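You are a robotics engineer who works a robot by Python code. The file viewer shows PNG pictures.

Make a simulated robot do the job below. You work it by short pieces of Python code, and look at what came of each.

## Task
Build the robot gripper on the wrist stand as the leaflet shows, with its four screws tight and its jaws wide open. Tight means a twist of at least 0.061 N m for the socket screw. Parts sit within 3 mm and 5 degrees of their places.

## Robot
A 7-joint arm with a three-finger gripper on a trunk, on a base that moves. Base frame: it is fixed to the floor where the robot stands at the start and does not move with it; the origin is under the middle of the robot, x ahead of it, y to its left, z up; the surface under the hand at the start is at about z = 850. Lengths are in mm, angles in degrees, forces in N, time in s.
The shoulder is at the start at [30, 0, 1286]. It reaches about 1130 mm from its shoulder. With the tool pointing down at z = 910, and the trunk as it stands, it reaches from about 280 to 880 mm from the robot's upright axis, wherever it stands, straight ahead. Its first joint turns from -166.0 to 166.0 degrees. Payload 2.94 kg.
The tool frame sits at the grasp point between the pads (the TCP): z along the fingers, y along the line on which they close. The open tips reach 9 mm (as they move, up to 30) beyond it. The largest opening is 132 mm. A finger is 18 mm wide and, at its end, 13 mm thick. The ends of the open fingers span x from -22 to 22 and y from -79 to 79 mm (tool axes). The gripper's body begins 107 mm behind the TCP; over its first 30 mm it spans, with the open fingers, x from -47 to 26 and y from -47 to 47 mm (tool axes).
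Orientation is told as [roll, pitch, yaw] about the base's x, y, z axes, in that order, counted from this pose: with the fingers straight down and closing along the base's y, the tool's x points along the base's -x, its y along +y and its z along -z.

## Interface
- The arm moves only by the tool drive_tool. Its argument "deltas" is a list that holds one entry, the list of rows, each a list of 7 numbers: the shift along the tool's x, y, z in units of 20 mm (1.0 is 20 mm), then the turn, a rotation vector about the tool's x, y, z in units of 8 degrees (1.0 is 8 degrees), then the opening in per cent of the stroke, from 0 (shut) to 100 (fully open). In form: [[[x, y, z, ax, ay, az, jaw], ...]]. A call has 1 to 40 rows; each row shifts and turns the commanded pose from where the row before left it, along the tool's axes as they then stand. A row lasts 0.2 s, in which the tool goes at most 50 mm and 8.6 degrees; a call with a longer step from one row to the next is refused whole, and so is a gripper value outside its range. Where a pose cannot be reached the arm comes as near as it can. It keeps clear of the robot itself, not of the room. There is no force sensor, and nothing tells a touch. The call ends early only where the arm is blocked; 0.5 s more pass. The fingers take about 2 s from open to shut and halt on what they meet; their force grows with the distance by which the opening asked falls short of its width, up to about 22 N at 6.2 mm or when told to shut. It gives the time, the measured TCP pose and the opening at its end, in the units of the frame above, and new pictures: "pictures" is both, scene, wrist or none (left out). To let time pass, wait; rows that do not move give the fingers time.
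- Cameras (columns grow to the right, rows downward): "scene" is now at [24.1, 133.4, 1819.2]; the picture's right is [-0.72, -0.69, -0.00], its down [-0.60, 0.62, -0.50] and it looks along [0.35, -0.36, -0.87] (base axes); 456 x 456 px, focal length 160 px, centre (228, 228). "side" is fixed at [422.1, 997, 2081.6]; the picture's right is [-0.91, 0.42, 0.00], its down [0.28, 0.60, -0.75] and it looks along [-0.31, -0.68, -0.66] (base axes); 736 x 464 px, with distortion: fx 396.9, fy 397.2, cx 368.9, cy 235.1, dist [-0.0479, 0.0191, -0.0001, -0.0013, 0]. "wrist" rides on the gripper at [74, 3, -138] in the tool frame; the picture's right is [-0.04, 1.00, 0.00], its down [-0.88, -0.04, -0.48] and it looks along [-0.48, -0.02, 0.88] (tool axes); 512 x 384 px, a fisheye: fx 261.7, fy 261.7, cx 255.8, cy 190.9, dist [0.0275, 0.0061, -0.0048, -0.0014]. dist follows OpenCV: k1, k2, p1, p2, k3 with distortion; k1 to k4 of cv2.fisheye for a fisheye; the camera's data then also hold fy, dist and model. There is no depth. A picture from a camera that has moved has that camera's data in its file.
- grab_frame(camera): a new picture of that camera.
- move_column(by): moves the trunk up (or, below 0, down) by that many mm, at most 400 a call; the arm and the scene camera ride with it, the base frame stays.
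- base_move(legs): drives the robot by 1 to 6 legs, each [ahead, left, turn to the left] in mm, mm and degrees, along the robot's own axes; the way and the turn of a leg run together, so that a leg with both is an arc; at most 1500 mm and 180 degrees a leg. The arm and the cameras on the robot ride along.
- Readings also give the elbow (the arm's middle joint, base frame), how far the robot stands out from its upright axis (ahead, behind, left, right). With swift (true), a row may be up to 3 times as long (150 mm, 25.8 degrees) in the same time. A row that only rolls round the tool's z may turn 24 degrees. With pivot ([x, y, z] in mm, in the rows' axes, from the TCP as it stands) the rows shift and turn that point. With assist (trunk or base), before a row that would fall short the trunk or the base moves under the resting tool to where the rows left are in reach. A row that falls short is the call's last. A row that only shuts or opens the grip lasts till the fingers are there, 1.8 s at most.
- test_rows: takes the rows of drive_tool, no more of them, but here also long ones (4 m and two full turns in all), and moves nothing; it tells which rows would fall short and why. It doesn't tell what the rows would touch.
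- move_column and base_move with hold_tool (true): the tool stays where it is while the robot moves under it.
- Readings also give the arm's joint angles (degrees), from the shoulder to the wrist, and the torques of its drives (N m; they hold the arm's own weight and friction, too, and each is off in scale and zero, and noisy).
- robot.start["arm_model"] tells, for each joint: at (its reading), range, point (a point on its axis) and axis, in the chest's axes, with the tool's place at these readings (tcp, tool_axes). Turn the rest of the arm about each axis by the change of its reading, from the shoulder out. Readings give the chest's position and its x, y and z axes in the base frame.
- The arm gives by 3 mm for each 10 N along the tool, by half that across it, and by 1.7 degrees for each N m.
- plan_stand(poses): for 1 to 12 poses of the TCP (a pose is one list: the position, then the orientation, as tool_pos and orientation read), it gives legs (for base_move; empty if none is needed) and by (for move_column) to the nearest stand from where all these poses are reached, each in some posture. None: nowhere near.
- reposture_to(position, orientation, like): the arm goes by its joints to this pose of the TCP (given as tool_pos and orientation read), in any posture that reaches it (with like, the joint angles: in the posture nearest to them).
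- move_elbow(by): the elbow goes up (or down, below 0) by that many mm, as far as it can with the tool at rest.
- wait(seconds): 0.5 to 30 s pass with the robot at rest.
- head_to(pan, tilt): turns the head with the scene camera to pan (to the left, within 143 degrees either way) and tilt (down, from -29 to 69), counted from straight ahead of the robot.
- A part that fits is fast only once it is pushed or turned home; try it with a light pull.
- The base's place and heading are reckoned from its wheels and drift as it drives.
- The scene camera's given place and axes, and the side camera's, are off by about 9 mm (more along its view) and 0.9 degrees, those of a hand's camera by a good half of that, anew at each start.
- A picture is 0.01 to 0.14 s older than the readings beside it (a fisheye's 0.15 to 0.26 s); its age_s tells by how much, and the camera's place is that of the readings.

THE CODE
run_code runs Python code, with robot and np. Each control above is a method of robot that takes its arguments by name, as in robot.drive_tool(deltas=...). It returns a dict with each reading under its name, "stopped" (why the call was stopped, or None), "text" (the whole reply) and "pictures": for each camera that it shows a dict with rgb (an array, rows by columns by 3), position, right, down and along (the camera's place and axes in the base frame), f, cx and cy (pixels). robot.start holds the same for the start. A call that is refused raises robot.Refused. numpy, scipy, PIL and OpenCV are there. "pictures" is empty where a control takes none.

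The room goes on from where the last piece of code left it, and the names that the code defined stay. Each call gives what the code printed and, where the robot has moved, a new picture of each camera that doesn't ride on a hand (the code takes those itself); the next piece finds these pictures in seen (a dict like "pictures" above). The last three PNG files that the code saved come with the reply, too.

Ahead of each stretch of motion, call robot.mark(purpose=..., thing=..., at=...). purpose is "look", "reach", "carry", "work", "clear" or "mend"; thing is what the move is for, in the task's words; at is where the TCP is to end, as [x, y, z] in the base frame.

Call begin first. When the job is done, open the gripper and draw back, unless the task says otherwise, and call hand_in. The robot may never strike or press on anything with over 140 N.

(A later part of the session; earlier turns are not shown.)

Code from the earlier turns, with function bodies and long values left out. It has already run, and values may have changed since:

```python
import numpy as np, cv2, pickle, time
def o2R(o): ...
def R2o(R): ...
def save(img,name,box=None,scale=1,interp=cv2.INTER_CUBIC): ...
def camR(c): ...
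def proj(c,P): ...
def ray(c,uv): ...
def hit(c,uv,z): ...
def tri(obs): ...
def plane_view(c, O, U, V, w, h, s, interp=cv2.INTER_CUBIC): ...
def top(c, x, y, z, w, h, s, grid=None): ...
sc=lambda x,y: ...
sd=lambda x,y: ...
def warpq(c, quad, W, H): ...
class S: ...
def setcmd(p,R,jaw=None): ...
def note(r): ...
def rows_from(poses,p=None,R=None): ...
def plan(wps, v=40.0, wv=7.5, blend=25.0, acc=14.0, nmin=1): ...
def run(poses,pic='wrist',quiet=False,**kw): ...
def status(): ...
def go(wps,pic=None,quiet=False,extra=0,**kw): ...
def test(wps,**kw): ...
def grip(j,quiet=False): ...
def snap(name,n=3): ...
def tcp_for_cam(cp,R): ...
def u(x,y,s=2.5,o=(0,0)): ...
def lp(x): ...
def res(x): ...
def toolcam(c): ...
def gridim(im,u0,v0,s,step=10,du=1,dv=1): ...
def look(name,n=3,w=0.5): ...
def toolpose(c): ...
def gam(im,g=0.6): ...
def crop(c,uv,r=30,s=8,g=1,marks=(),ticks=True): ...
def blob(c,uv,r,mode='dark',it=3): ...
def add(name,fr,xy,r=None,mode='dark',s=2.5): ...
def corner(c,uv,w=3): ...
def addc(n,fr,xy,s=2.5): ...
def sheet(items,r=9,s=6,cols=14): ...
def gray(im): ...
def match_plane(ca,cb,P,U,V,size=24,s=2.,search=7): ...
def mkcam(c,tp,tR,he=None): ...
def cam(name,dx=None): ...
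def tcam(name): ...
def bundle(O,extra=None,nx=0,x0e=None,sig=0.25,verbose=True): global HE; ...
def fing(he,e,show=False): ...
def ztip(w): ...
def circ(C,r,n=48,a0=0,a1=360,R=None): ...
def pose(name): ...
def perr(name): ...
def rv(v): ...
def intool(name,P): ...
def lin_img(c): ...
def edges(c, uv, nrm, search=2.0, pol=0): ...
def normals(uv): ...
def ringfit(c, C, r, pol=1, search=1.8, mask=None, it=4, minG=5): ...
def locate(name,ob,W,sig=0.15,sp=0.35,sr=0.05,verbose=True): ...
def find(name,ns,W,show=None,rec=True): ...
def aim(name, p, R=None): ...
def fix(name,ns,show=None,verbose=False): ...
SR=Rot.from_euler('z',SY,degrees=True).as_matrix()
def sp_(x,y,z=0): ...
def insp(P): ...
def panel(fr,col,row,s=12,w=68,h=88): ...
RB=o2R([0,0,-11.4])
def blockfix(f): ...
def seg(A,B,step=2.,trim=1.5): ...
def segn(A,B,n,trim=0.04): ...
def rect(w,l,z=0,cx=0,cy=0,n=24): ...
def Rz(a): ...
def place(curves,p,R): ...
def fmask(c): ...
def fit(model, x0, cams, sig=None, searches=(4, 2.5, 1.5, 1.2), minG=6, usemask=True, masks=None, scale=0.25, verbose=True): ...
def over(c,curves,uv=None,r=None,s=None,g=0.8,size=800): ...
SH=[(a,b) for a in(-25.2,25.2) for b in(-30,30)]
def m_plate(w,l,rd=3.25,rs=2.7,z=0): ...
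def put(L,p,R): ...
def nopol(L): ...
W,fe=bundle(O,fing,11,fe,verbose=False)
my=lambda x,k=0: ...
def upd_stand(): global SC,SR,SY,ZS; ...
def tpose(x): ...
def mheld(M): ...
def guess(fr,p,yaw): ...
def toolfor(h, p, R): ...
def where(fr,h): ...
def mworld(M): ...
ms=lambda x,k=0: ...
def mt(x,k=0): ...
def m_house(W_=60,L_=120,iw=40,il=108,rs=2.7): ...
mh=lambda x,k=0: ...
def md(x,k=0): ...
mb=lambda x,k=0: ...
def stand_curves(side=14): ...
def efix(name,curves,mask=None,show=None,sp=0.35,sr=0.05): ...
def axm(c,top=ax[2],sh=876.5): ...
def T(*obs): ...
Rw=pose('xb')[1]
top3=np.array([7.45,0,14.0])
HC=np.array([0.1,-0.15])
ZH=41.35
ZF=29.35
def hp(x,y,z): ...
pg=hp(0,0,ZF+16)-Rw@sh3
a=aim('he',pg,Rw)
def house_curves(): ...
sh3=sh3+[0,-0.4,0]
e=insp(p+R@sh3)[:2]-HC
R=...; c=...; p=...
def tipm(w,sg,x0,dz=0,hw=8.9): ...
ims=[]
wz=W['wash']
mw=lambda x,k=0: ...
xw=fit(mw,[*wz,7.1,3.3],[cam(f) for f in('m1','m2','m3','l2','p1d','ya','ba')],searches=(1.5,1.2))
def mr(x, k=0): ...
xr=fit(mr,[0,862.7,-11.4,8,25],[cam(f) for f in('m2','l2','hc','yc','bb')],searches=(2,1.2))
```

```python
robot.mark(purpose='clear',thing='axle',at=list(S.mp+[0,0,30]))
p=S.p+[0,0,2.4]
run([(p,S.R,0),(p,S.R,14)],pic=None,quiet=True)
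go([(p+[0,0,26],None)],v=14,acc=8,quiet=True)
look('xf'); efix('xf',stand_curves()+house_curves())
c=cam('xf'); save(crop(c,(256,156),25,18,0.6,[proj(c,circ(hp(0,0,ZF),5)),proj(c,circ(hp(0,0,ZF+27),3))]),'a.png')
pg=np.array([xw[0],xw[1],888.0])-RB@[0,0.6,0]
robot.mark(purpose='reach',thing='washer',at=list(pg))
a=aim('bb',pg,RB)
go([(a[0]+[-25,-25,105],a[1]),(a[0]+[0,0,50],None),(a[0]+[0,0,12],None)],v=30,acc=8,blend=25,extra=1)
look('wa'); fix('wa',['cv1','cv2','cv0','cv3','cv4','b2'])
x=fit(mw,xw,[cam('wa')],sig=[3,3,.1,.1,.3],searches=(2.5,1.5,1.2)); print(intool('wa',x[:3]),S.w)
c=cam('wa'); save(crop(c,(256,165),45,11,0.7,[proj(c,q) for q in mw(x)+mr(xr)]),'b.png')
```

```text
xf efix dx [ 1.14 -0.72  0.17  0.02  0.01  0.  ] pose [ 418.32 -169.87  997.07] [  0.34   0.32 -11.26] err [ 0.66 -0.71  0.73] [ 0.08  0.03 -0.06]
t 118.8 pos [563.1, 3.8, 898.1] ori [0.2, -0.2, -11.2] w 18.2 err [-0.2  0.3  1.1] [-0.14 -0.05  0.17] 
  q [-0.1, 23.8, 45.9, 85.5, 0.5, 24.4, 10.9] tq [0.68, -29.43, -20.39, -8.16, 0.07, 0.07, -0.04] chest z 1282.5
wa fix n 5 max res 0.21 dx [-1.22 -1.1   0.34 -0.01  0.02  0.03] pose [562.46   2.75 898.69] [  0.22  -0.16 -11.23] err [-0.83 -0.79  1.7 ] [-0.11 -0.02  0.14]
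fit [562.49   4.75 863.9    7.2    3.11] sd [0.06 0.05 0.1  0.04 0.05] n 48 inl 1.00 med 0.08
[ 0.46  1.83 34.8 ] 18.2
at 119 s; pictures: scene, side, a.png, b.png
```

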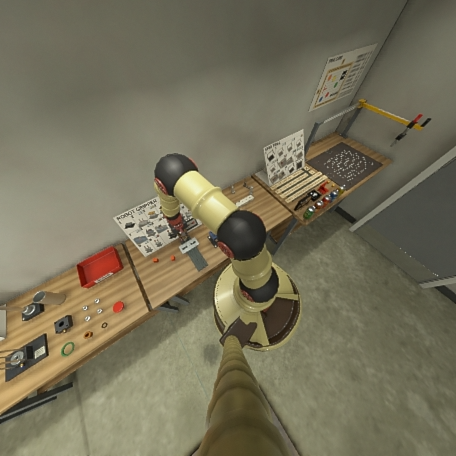

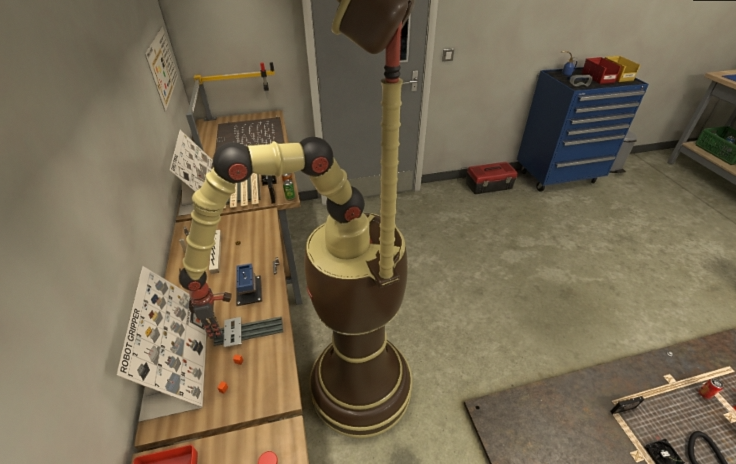

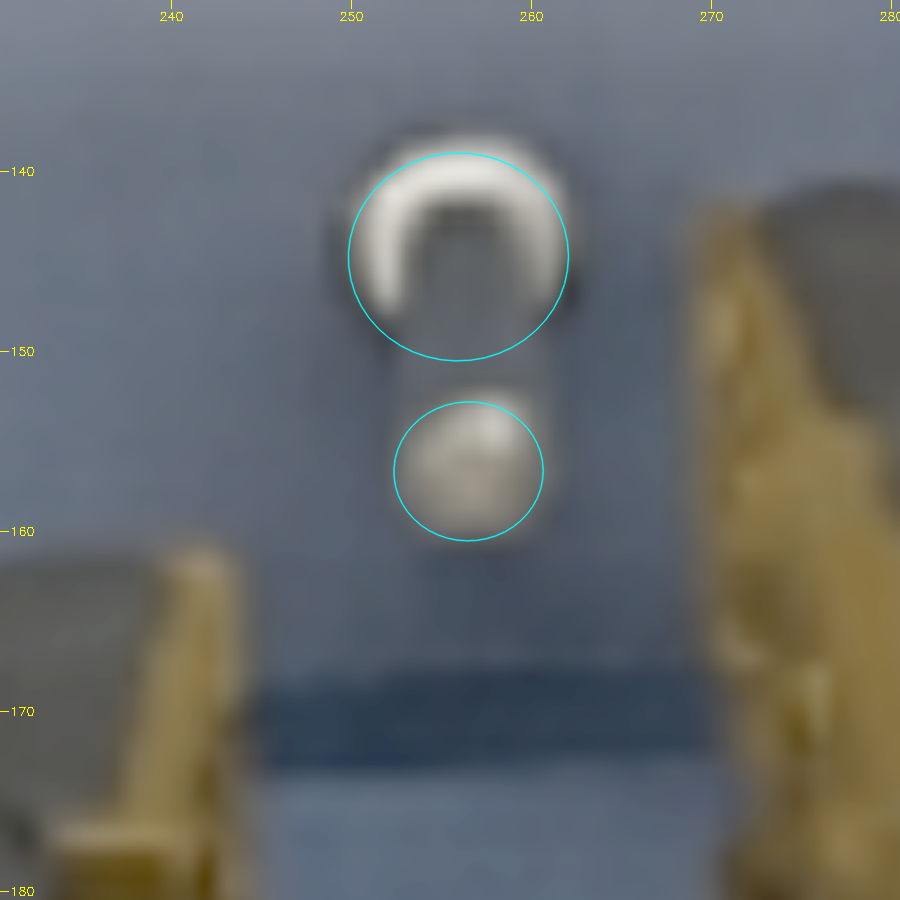

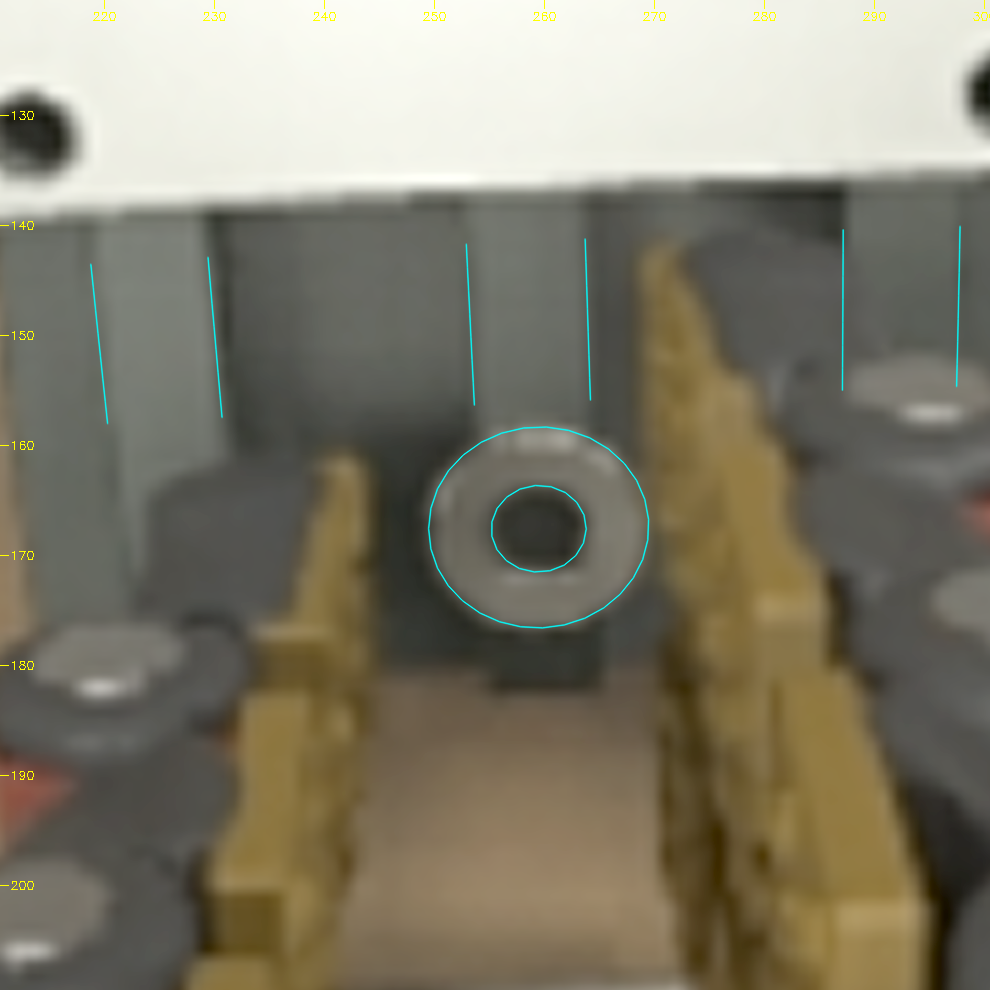

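```python
xw=x.copy(); pg=np.array([xw[0],xw[1],888.2])-RB@[0,0.4,0]
a=aim('wa',pg,RB)
go([(a[0]+[0,0,6],a[1]),a],v=5,acc=3,blend=0,extra=1)
look('wb'); fix('wb',['cv1','cv2','cv0','cv3','cv4','b2'])
x=fit(mw,xw,[cam('wb')],sig=[3,3,.1,.1,.3],searches=(2.5,1.5,1.2)); print(intool('wb',x[:3]),S.w)
c=cam('wb'); save(crop(c,(256,165),45,11,0.7,[proj(c,q) for q in mw(x)+mr(xr)]),'b.png')
```

```text
t 120.3 pos [562.1, 4.9, 888.4] ori [0.1, 0.0, -11.5] w 17.7 err [-1.1 -0.2  1.9] [-0.02 -0.04  0.04] 
  q [-0.4, 25.0, 46.1, 84.8, 0.3, 23.9, 11.7] tq [-0.8, -27.76, -19.34, -7.93, -0.07, -0.09, -0.05] chest z 1282.5
wb fix n 5 max res 0.23 dx [-0.08 -0.39  0.55  0.    0.01 -0.01] pose [562.     4.71 889.13] [  0.1    0.03 -11.48] err [-1.24 -0.44  2.63] [-0.01 -0.    0.06]
fit [562.66   4.55 863.9    7.15   3.22] sd [0.07 0.05 0.1  0.04 0.06] n 49 inl 0.84 med 0.14
[-0.7  -0.07 25.23] 17.3
at 121 s; pictures: scene, side, b.png
```

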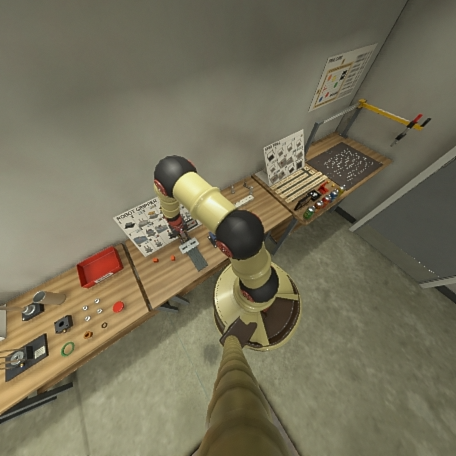

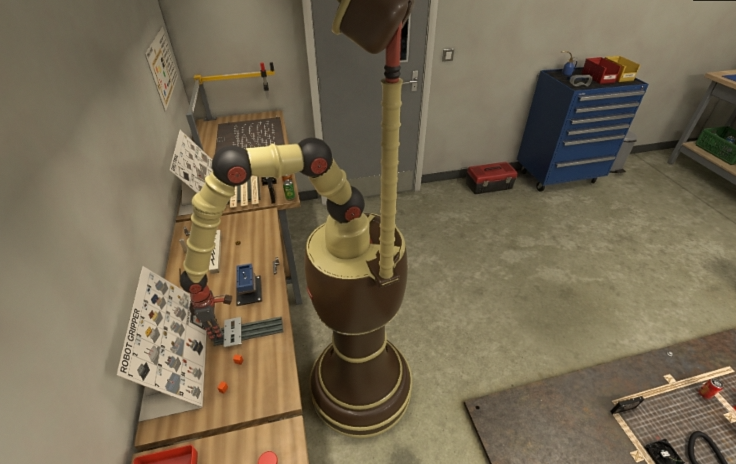

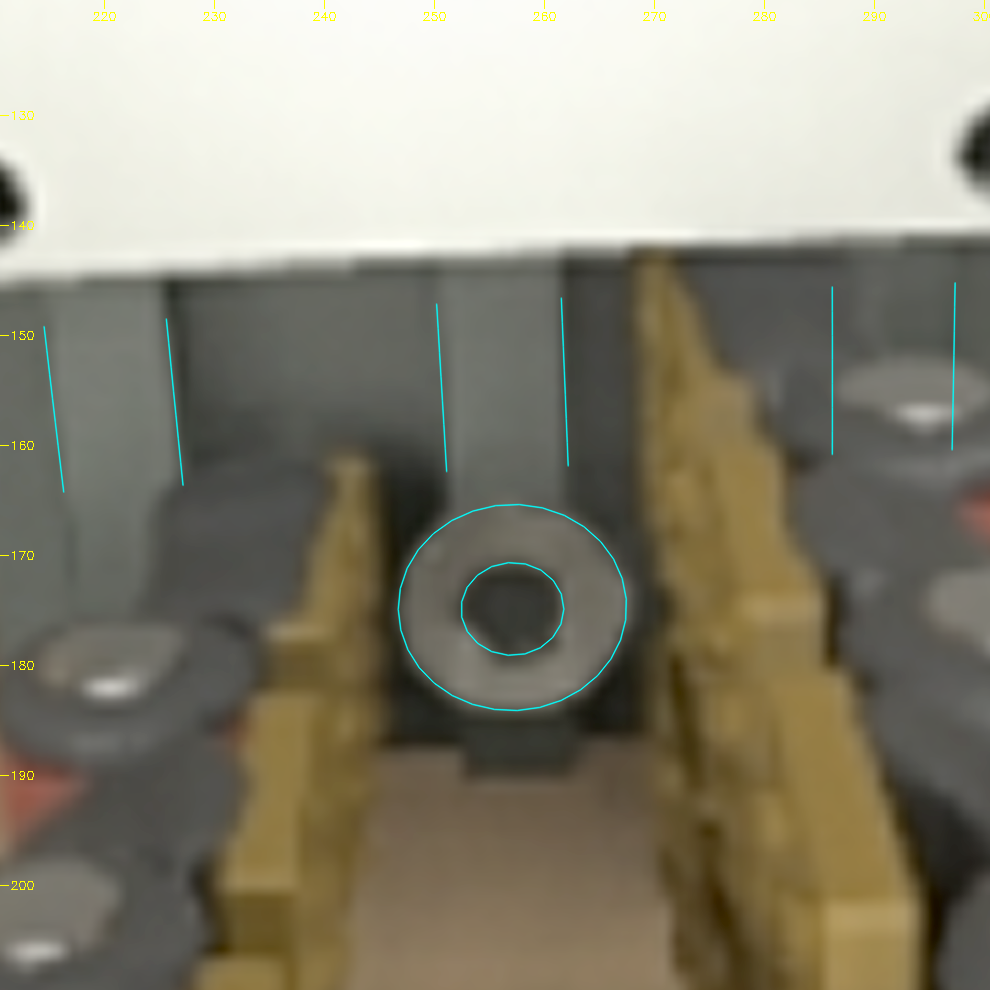

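```python
grip(0)
look('wc'); print(S.w)
tw=lambda x,k=0:[circ(x[:3],7.15,32),circ(x[:3],3.2,20)]
c=tcam('wc'); x=fit(tw,[0,0.6,25],[c],sig=[3,3,.3],usemask=False,searches=(2,1.2))
save(crop(c,(256,170),25,18,0.7,[proj(c,q) for q in tw(x)]),'a.png')
```

```text
t 122.0 pos [562.8, 5.7, 887.9] ori [-0.1, 0.1, -11.4] w 12.5 err [-0.4  0.6  1.4] [-0.19  0.1   0.14] 
  q [-0.5, 25.2, 46.0, 84.6, 0.0, 24.1, 11.9] tq [0.4, -29.41, -19.69, -7.78, 0.02, -0.1, 0.06] chest z 1282.5
12.5
fit [-0.61  0.78 24.98] sd [0.15 0.06 0.29] n 50 inl 0.72 med 0.23
at 123 s; pictures: scene, side, a.png
```

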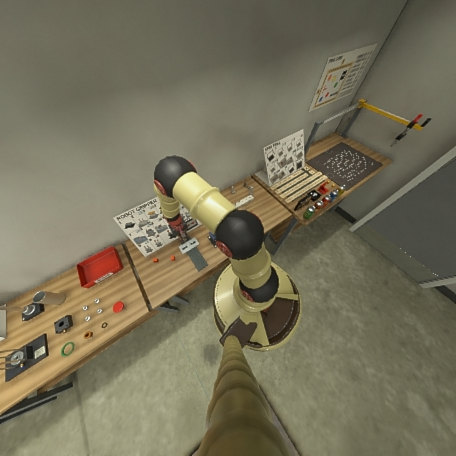

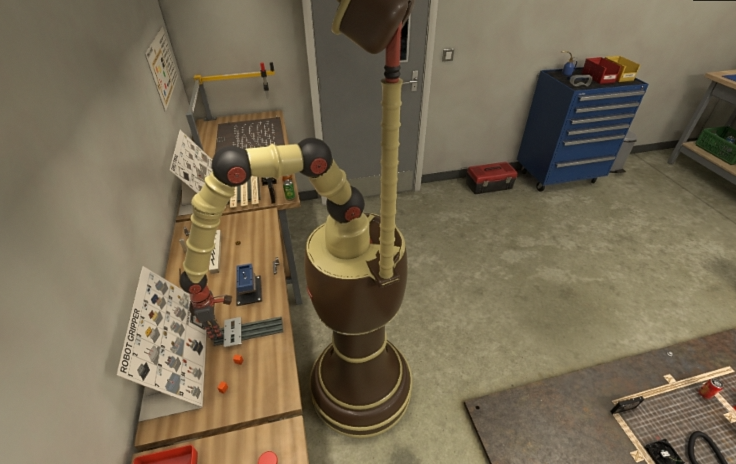

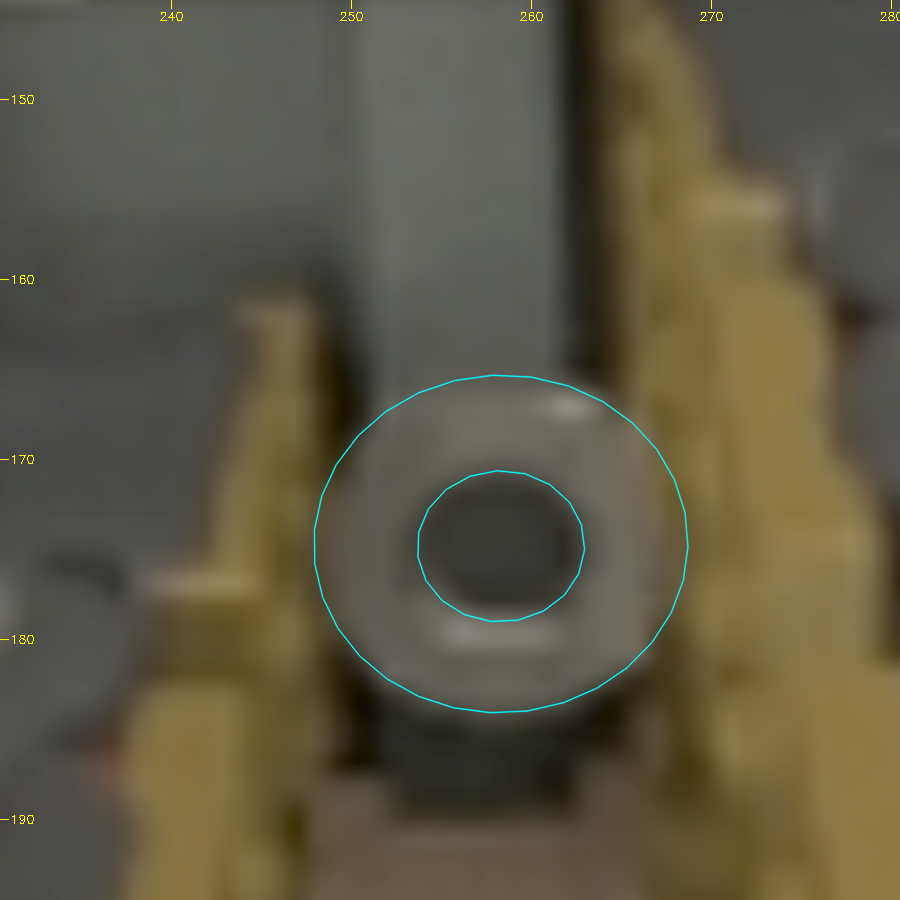

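```python
fix('wc',['cv1','cv2','cv0','cv3','cv4','b2']); print(intool('wc',xw[:3]))
hw_=np.array([-0.7,0.75,24.6]); Rw=pose('wc')[1]
pg=hp(0,0,63)-Rw@hw_
robot.mark(purpose='carry',thing='washer',at=list(pg-[0,0,17]))
a=aim('xc',pg,Rw); p=S.p.copy()
go([(p+[0,0,30],None),(p+[-35,-35,118],None),(a[0]+[0,0,16],a[1]),(a[0],None)],v=30,acc=8,blend=16,extra=1)
look('wd'); efix('wd',stand_curves()+house_curves()); p,R=pose('wd'); print(S.w)
c=tcam('wd'); x=fit(tw,hw_,[c],sig=[3,3,.05],usemask=False,searches=(2,1.2)); print('washer',insp(p+R@x))
save(crop(c,(256,168),25,18,0.7,[proj(c,q) for q in tw(x)]+[proj(cam('wd'),circ(hp(0,0,56.3),3)),proj(cam('wd'),circ(hp(0,0,ZF),5))]),'a.png')
```

```text
wc fix n 5 max res 0.25 dx [ 0.1  -0.82  0.46 -0.    0.01 -0.  ] pose [562.5    4.98 888.51] [ -0.06   0.16 -11.46] err [-0.74 -0.17  2.01] [-0.15  0.15  0.08]
[-0.1  -0.2  24.62]
t 126.7 pos [407.8, -169.6, 989.1] ori [0.0, 0.2, -11.4] w 12.5 err [-1.4 -1.1  0.7] [-0.05  0.07 -0.01] 
  q [24.3, 2.1, 47.5, 106.4, 0.0, 23.9, -12.9] tq [0.63, -20.14, -18.06, -8.03, 0.01, 0.13, 0.03] chest z 1283.5
wd efix dx [ 0.78 -0.54  0.02  0.03  0.01 -0.03] pose [ 408.78 -169.48  989.16] [  0.1    0.19 -11.46] err [-0.38 -0.95  0.72] [ 0.05  0.04 -0.07]
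12.5
fit [-0.04  0.06 24.6 ] sd [0.08 0.08 0.05] n 24 inl 0.62 med 0.23
washer [-1.91 -1.84 62.97]
at 127 s; pictures: scene, side, a.png
```

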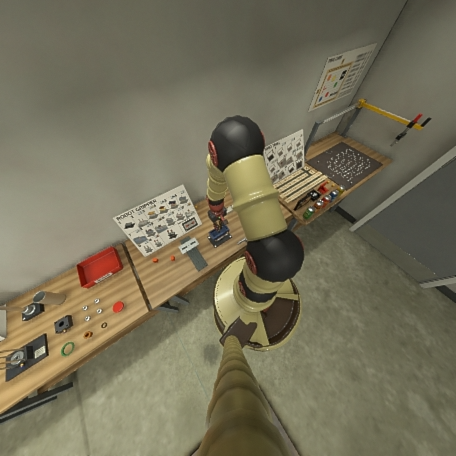

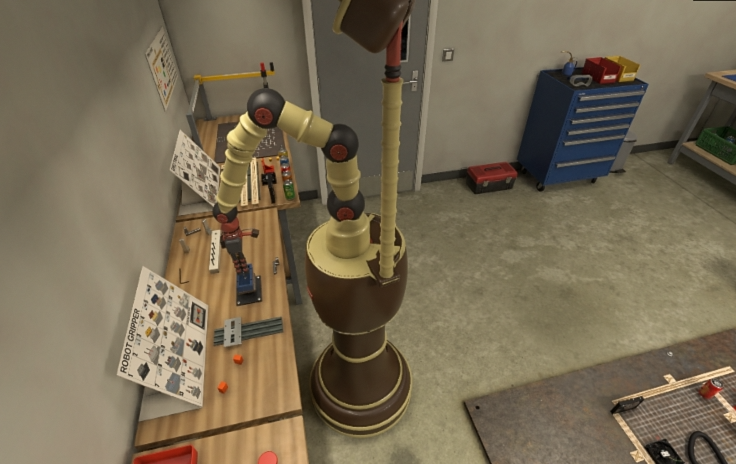

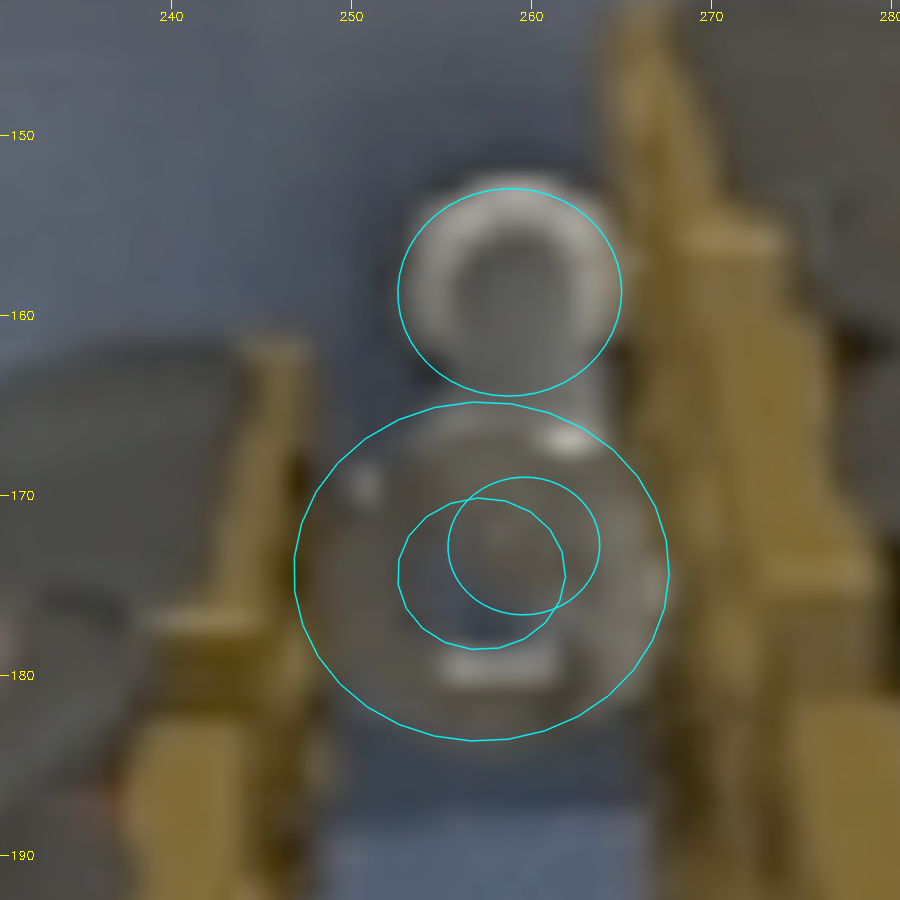

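```python
hw_=np.array([-0.65,0.75,24.6])
go([aim('wd',hp(0,0,60.5)-Rw@hw_,Rw)],v=3,acc=2,quiet=True,extra=1)
look('we'); efix('we',stand_curves()+house_curves()); p,R=pose('we'); e=insp(p+R@hw_); print('washer',e)
c=tcam('we'); save(crop(c,(256,168),25,18,0.7,[proj(c,q) for q in tw(hw_)]+[proj(cam('we'),circ(hp(0,0,56.3),3)),proj(cam('we'),circ(hp(0,0,ZF),5))]),'a.png')
if np.linalg.norm(e[:2]-HC)<0.9:
    go([aim('we',hp(0,0,59)-Rw@hw_,Rw),aim('we',hp(0,0,52)-Rw@hw_,Rw)],v=2,acc=2,blend=0,extra=1)
    look('wf'); efix('wf',stand_curves()+house_curves()); p,R=pose('wf'); print('washer',insp(p+R@hw_),S.w)
    c=tcam('wf'); save(crop(c,(256,168),25,18,0.7,[proj(c,q) for q in tw(hw_)]+[proj(cam('wf'),circ(hp(0,0,56.3),3))]),'b.png')
```

```text
we efix dx [ 0.29  0.17  0.24  0.06 -0.01 -0.03] pose [ 410.18 -168.06  987.15] [  0.08   0.22 -11.46] err [-0.54 -0.3   1.18] [ 0.2   0.08 -0.07]
washer [-0.21  0.51 60.96]
t 129.8 pos [410.5, -167.9, 979.4] ori [-0.4, -0.1, -11.5] w 12.5 err [-0.4  0.5  2.4] [-0.18 -0.11 -0.11] 
  q [23.8, 3.1, 48.2, 105.9, -0.5, 22.4, -11.9] tq [0.03, -20.86, -18.47, -7.17, 0.02, -0.2, -0.03] chest z 1283.5
wf efix dx [ 0.15  0.14 -0.14  0.05  0.   -0.02] pose [ 410.45 -167.78  979.62] [ -0.26  -0.07 -11.49] err [-0.42  0.62  2.61] [-0.04 -0.1  -0.1 ]
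washer [ 0.13  0.69 53.43] 12.5
at 130 s; pictures: scene, side, a.png, b.png
```

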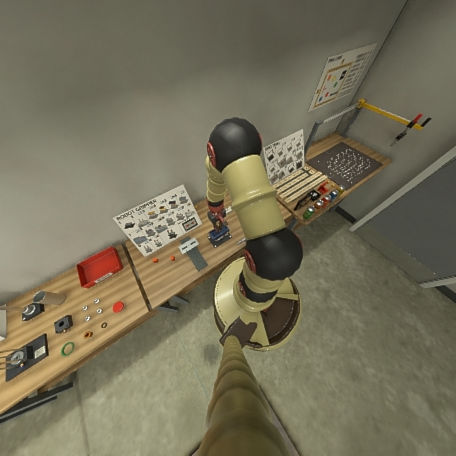

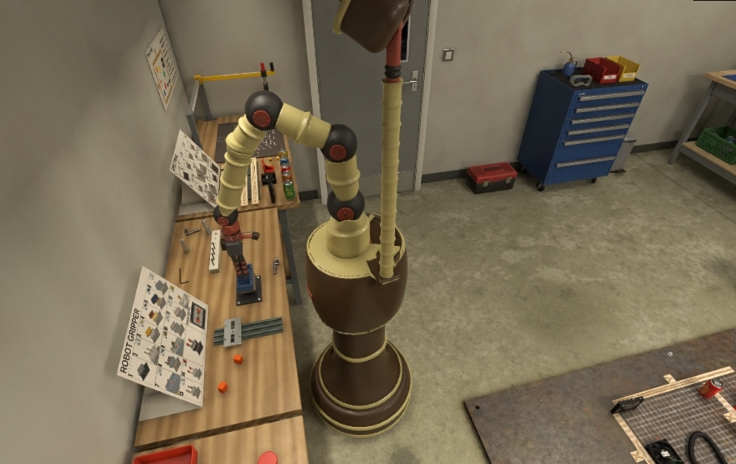

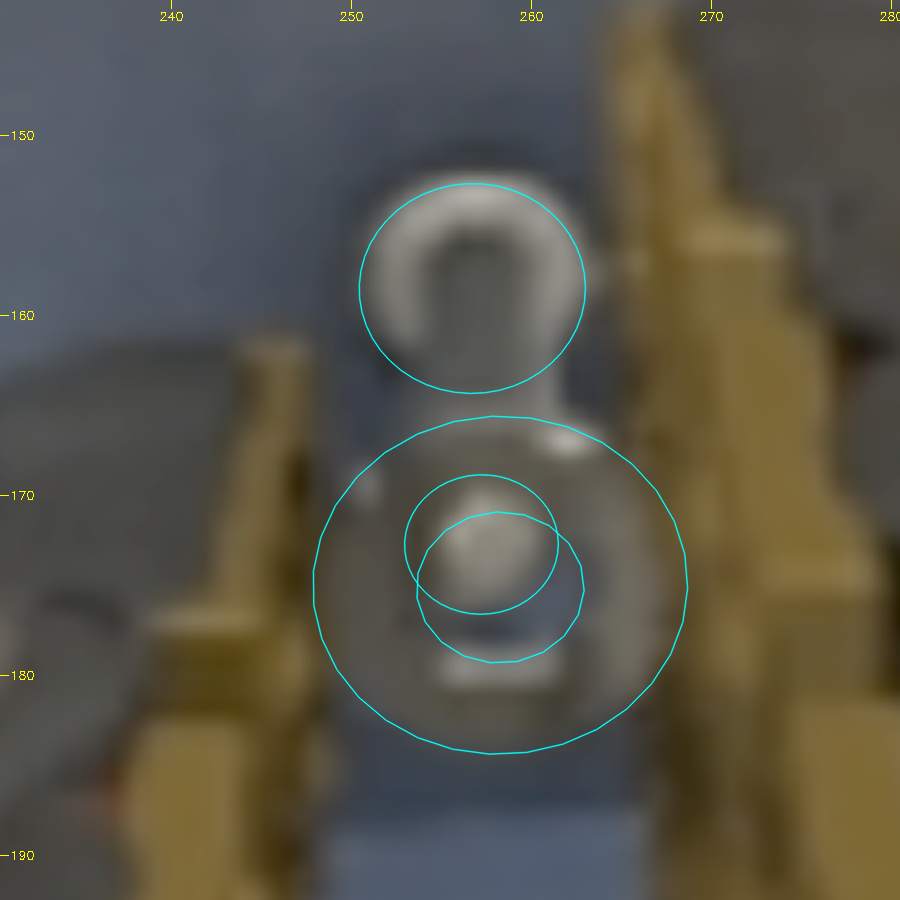

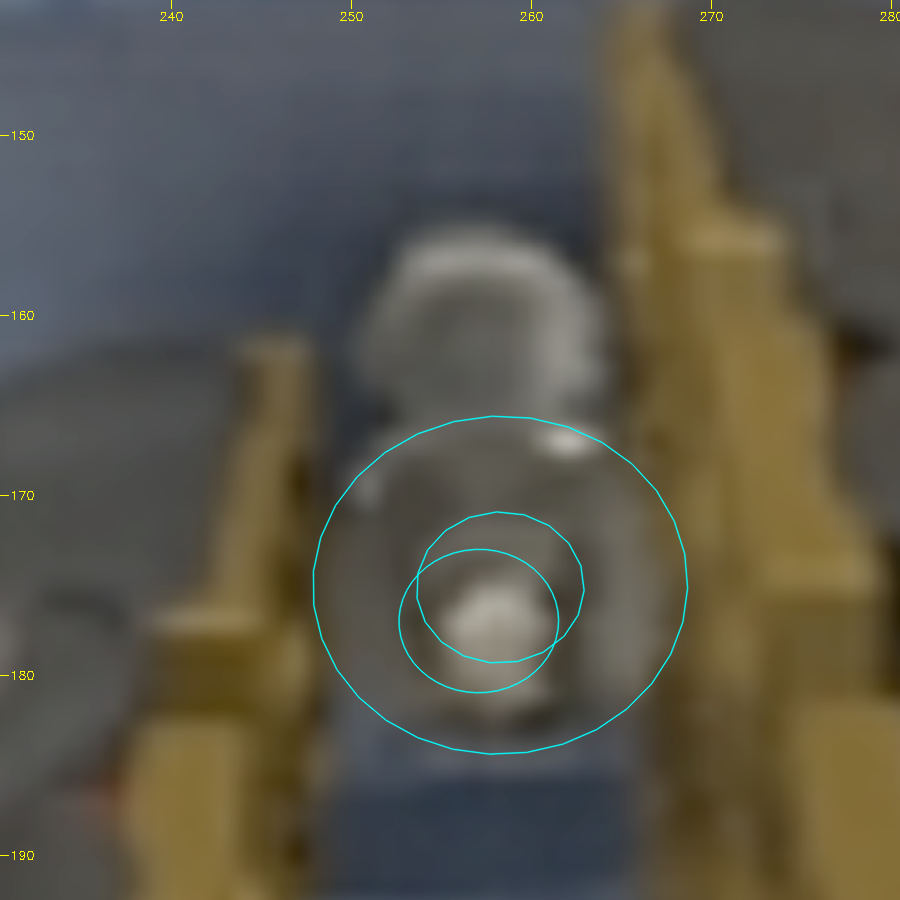

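```python
go([aim('wf',hp(0,0,45.0)-Rw@hw_,Rw)],v=3,acc=2,extra=1)
robot.mark(purpose='clear',thing='washer',at=list(S.mp+[0,0,30]))
grip(17,quiet=True)
go([(S.p+[0,0,30],None)],v=14,acc=8,quiet=True)
look('wg'); efix('wg',stand_curves()+house_curves())
c=cam('wg'); save(crop(c,(256,160),25,18,0.7,[proj(c,circ(hp(0,0,56.3),3)),proj(c,circ(hp(0,0,ZF+1.5),7.1))]),'a.png')
save(np.hstack([crop(cam('yc'),(128,28),50,8,0.7),crop(cam('he'),(142,32),50,8,0.7)]),'b.png')
save(np.hstack([crop(cam('p1b'),(136,270),40,10,0.7),crop(cam('p1a'),(150,235),40,10,0.7)]),'c.png')
```

```text
t 131.3 pos [410.6, -169.3, 971.5] ori [0.1, 0.2, -11.3] w 12.5 err [-0.2  0.   2.9] [ 0.13 -0.1   0.06] 
  q [24.2, 4.2, 48.5, 105.2, 0.3, 22.1, -13.2] tq [0.05, -19.64, -16.51, -7.95, -0.18, -0.16, 0.04] chest z 1283.6
wg efix dx [ 0.31 -0.18  0.08  0.04  0.01 -0.03] pose [ 410.75 -169.09 1000.61] [  0.08   0.21 -11.31] err [-0.    0.23  2.02] [ 0.11 -0.08  0.05]
at 134 s; pictures: scene, side, a.png, b.png, c.png
```

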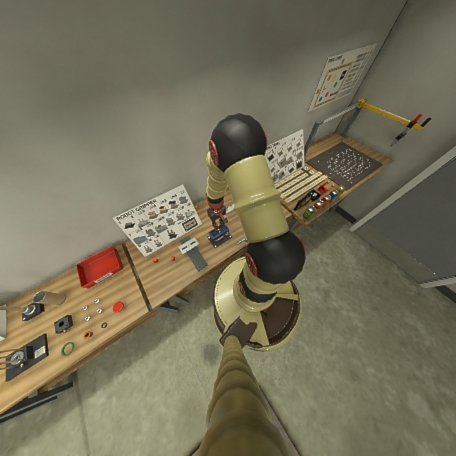

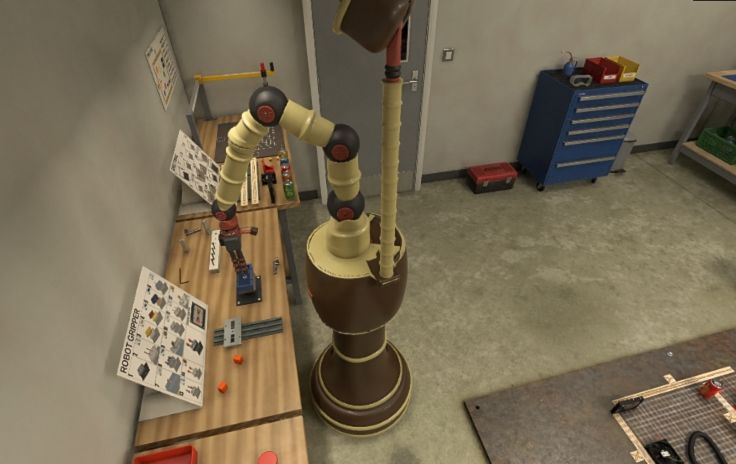

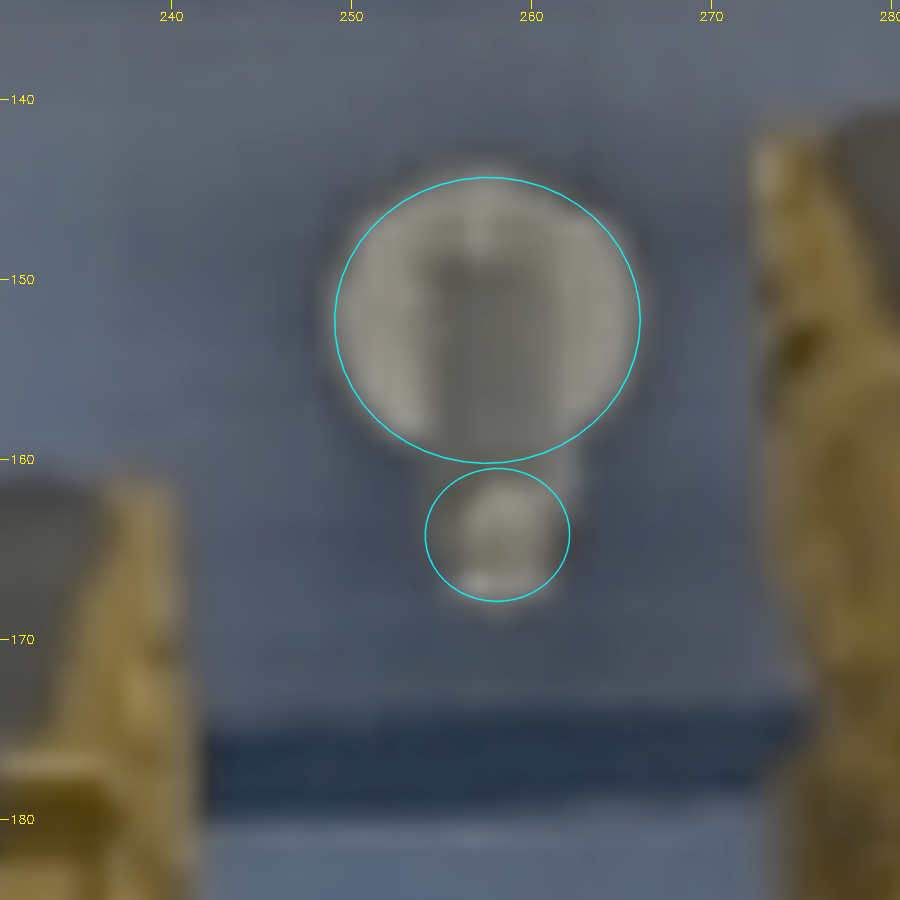

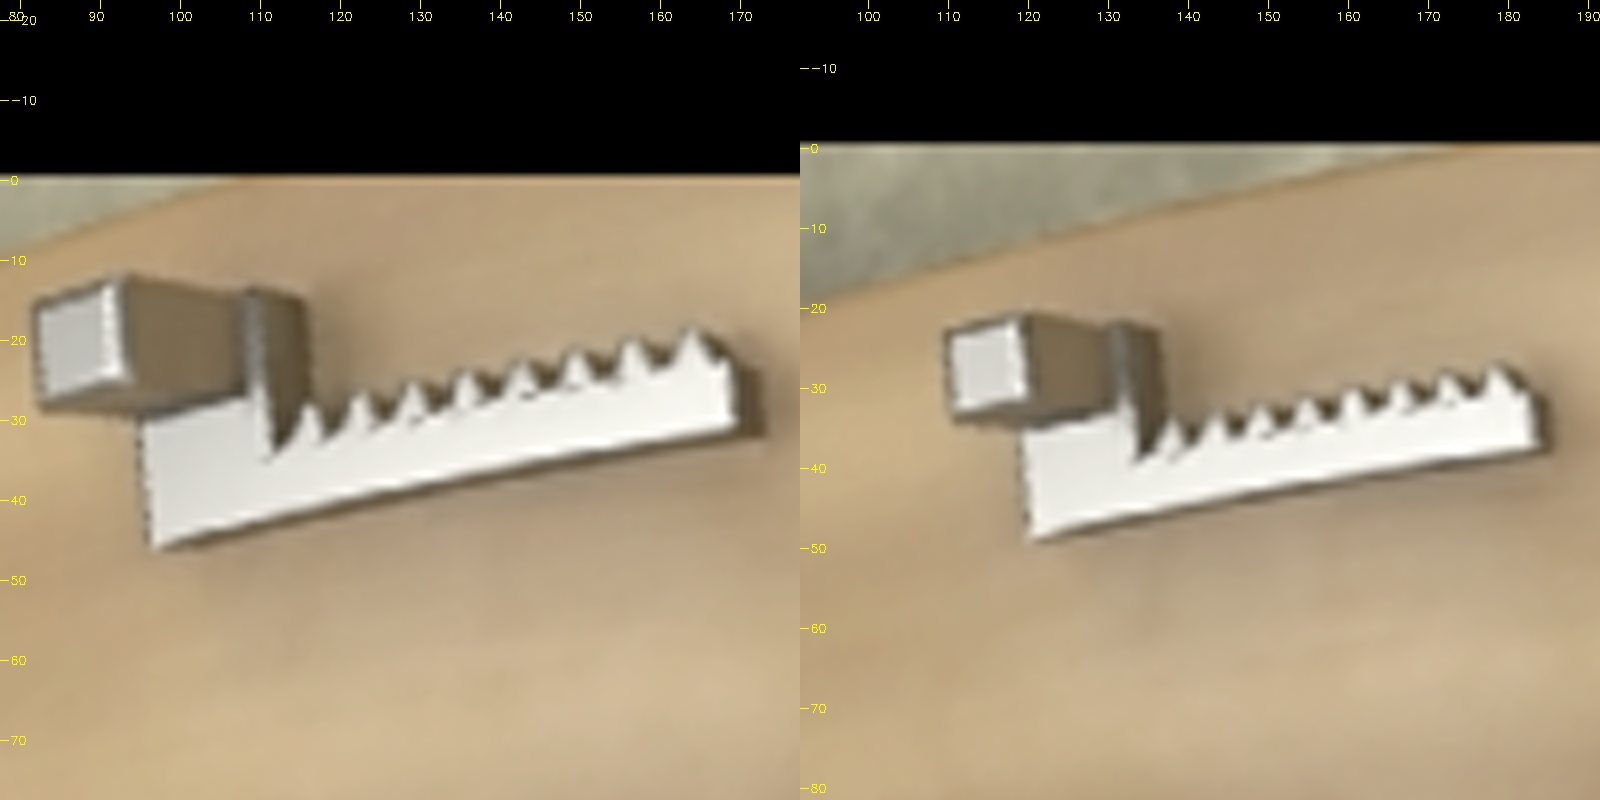

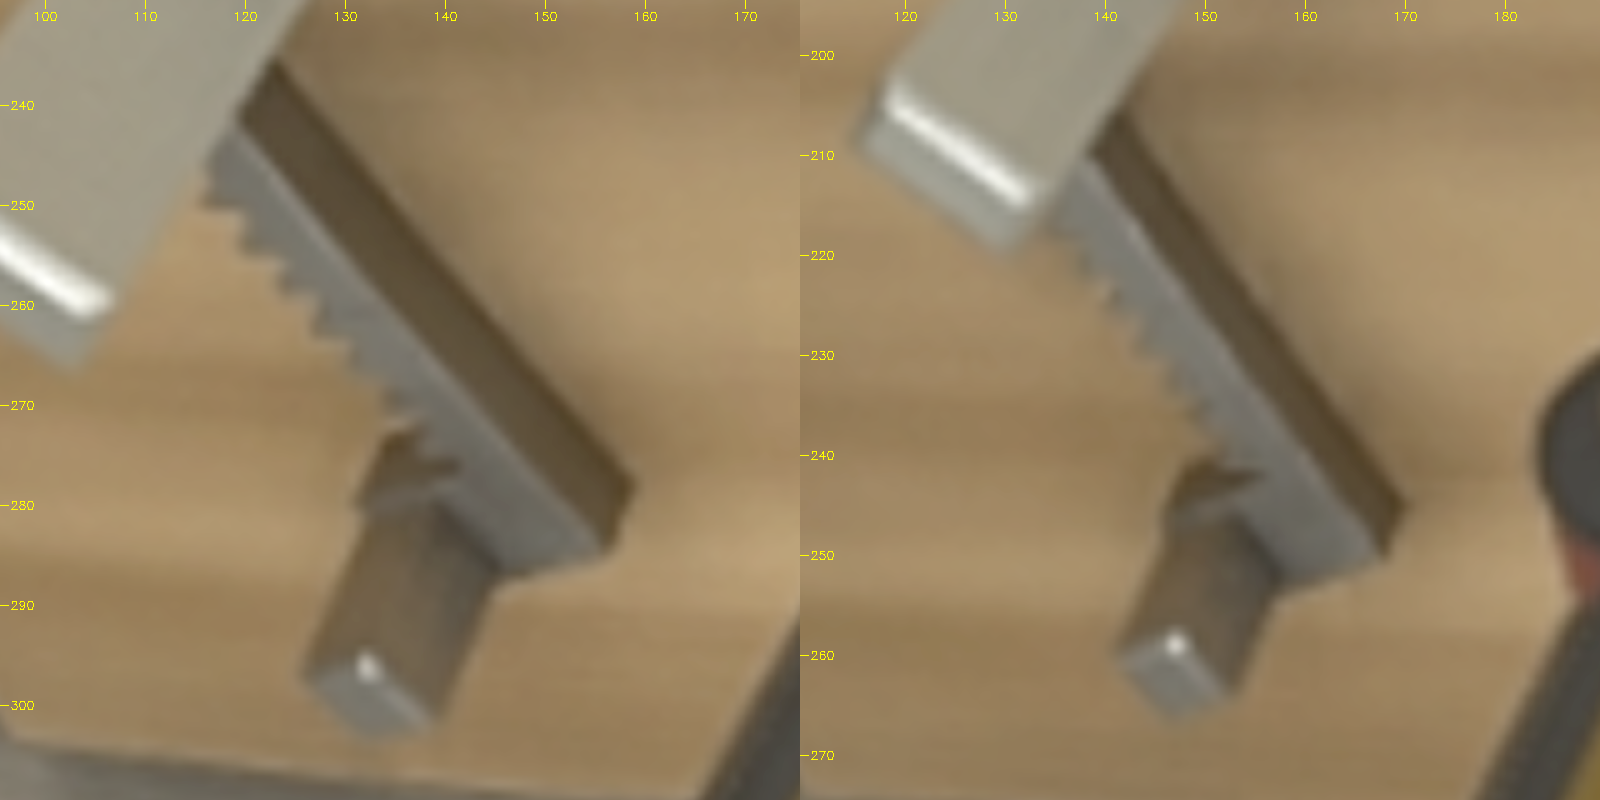

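```python
def Y(x,y): return (78+(x+.5)/8-.5,-22+(y+.5)/8-.5)
def Hh(x,y): return (92+(x-800+.5)/8-.5,-18+(y+.5)/8-.5)
for n,a,b in [('back post end',(153,549),(1030,542)),('back tip',(735,428),(1538,447)),('tooth8',(693,330),(1498,370)),('tooth1',(310,400),(1172,420)),('blk',(258,290),(1120,323))]:
    print(n,hit(cam('yc'),Y(*a),860.5),hit(cam('he'),Hh(*b),860.5))
print('post top',hit(cam('yc'),Y(80,345),885),hit(cam('he'),Hh(990,368),885),hit(cam('start'),u(718,256,2),885))
def m_rack(g,parts='all'):
    # g: back x, y0 (post end), y1 (free end), block y, tooth tip x, root x, first tooth y, pitch, post half, post h, bar h
    xb_,y0,y1,yb,xt,xr_,t0,pi_,ph,H,bh=g
    L={}
    L['back']=segn([xb_,y0,0],[xb_,y1,0],36); L['end0']=segn([ph+1,y0,0],[xb_,y0,0],8); L['end1']=segn([xr_,y1,0],[xb_,y1,0],6)
    L['blk']=segn([-ph,yb,0],[xr_,yb,0],10)
    for i in range(8):
        yc=t0+i*pi_; hw0=pi_/4+(xt-10)*0.364-0.1; hw1=pi_/4+(xr_-10)*0.364-0.1
        L['ta%d'%i]=segn([xt,yc-hw0,0],[xr_,yc-hw1,0],4,0.2); L['tb%d'%i]=segn([xt,yc+hw0,0],[xr_,yc+hw1,0],4,0.2)
    for i,q in enumerate(rect(2*ph,2*ph,H,n=8)): L['p%d'%i]=q
    for i,(a,b) in enumerate(((-1,-1),(1,-1),(1,1),(-1,1))): L['v%d'%i]=segn([a*ph,b*ph,1],[a*ph,b*ph,H-1],12)
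    L['backb']=segn([xb_,y0,-bh],[xb_,y1,-bh],36); L['end1b']=segn([xr_,y1,-bh],[xb_,y1,-bh],6); L['blkb']=segn([-ph,yb,-bh],[xt,yb,-bh],10)
    return L
G0=np.array([20.3,-7,62,8,8,12.5,11.5,6.283,6,25,11.5])
keys=['back','end0','end1','p0','p1','p2','p3','v1','v3']+['ta%d'%i for i in range(8)]+['tb%d'%i for i in range(8)]
x1=np.array([264,-269,860.5,-12.])
mk=lambda x,k=0: put([m_rack(x[4:])[q] for q in keys+['blkb','end1b']],x[:3],Rz(x[3]))
save(np.hstack([over(cam(f),mk(np.r_[x1,G0]),g=0.7) for f in('yc','start')]),'a.png')
```

```text
back post end [ 280.47 -280.58  860.5 ] [ 280.89 -281.2   860.5 ]
back tip [ 294.58 -212.49  860.5 ] [ 294.73 -212.15  860.5 ]
tooth8 [ 283.   -213.85  860.5 ] [ 283.53 -214.2   860.5 ]
tooth1 [ 273.06 -256.73  860.5 ] [ 273.61 -256.9   860.5 ]
blk [ 258.5  -259.07  860.5 ] [ 258.33 -259.87  860.5 ]
post top [ 263.19 -267.62  885.  ] [ 263.32 -267.57  885.  ] [ 261.72 -268.21  885.  ]
at 134 s; pictures: a.png
```

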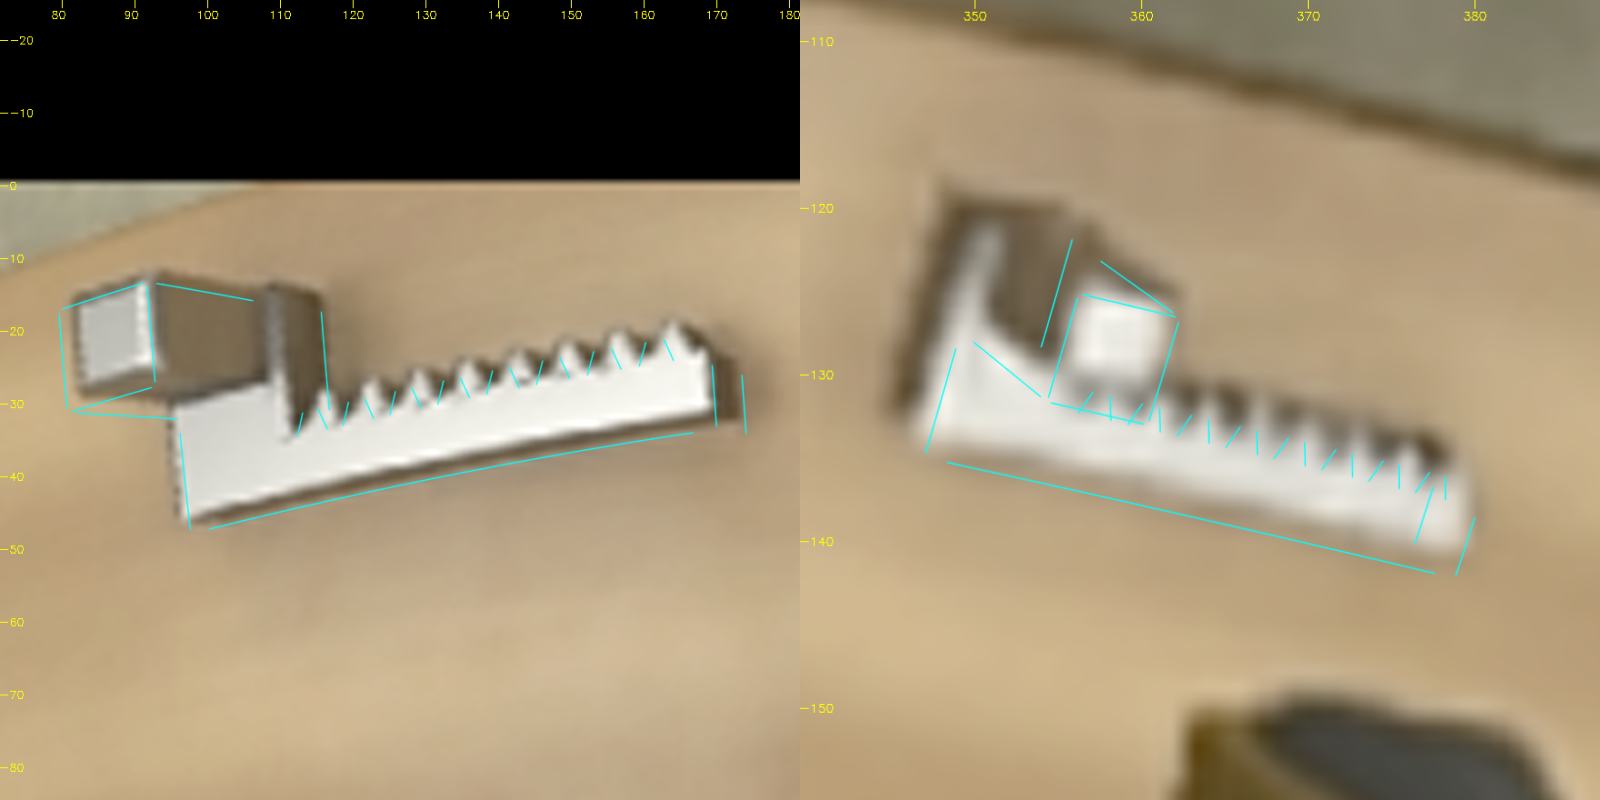

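```python
pg=np.array([262.6,-268.2,896.5])
robot.mark(purpose='reach',thing='rack',at=list(pg))
a=aim('ha',pg,RB)
go([(a[0]+[25,15,100],a[1],18),(a[0]+[0,0,65],None),(a[0]+[0,0,30],None)],v=30,acc=8,blend=20,extra=1)
look('ra'); print(perr('ra'))
c=cam('ra'); x1=np.array([262.6,-268.2,860.5,-11.5])
save(over(c,mk(np.r_[x1,G0]),g=0.7,size=1000),'a.png'); save(c['rgb'],'b.png',None,2)
mc=lambda x,k=0: put(rect(60,120)+rect(x[4],x[6]-x[5],0,0,(x[5]+x[6])/2,10)+rect(x[4],x[6]-x[5],0,0,-(x[5]+x[6])/2,10)+[circ([a,b,0],2.6,16) for a,b in SH]+[circ([0,0,0],3.1,16)],x[:3],Rz(x[3]))
xcv=fit(mc,[*W['cv0'],-11.4,13,12,47],[cam(f) for f in('m2','m3','p1d','ya','ba','wa')])
save(over(cam('m2'),mc(xcv),size=900),'c.png')
```

```text
t 136.4 pos [263.0, -266.8, 924.4] ori [0.1, 0.0, -11.2] w 23.7 err [-1.2  0.4  0.9] [0.03 0.06 0.14] 
  q [49.2, 3.6, 54.4, 110.0, 0.5, 11.9, -38.3] tq [-1.06, -19.15, -15.99, -5.08, -0.09, -0.16, 0.11] chest z 1282.1
(array([-1.06, -0.15,  0.96]), array([ 0.1 ,  0.11, -0.01]))
fit [509.23  15.56 867.09 -11.48  13.62  12.01  48.71] sd [0.02 0.01 0.02 0.02 0.04 0.03 0.03] n 1531 inl 0.96 med 0.16
at 137 s; pictures: scene, side, a.png, b.png, c.png
```

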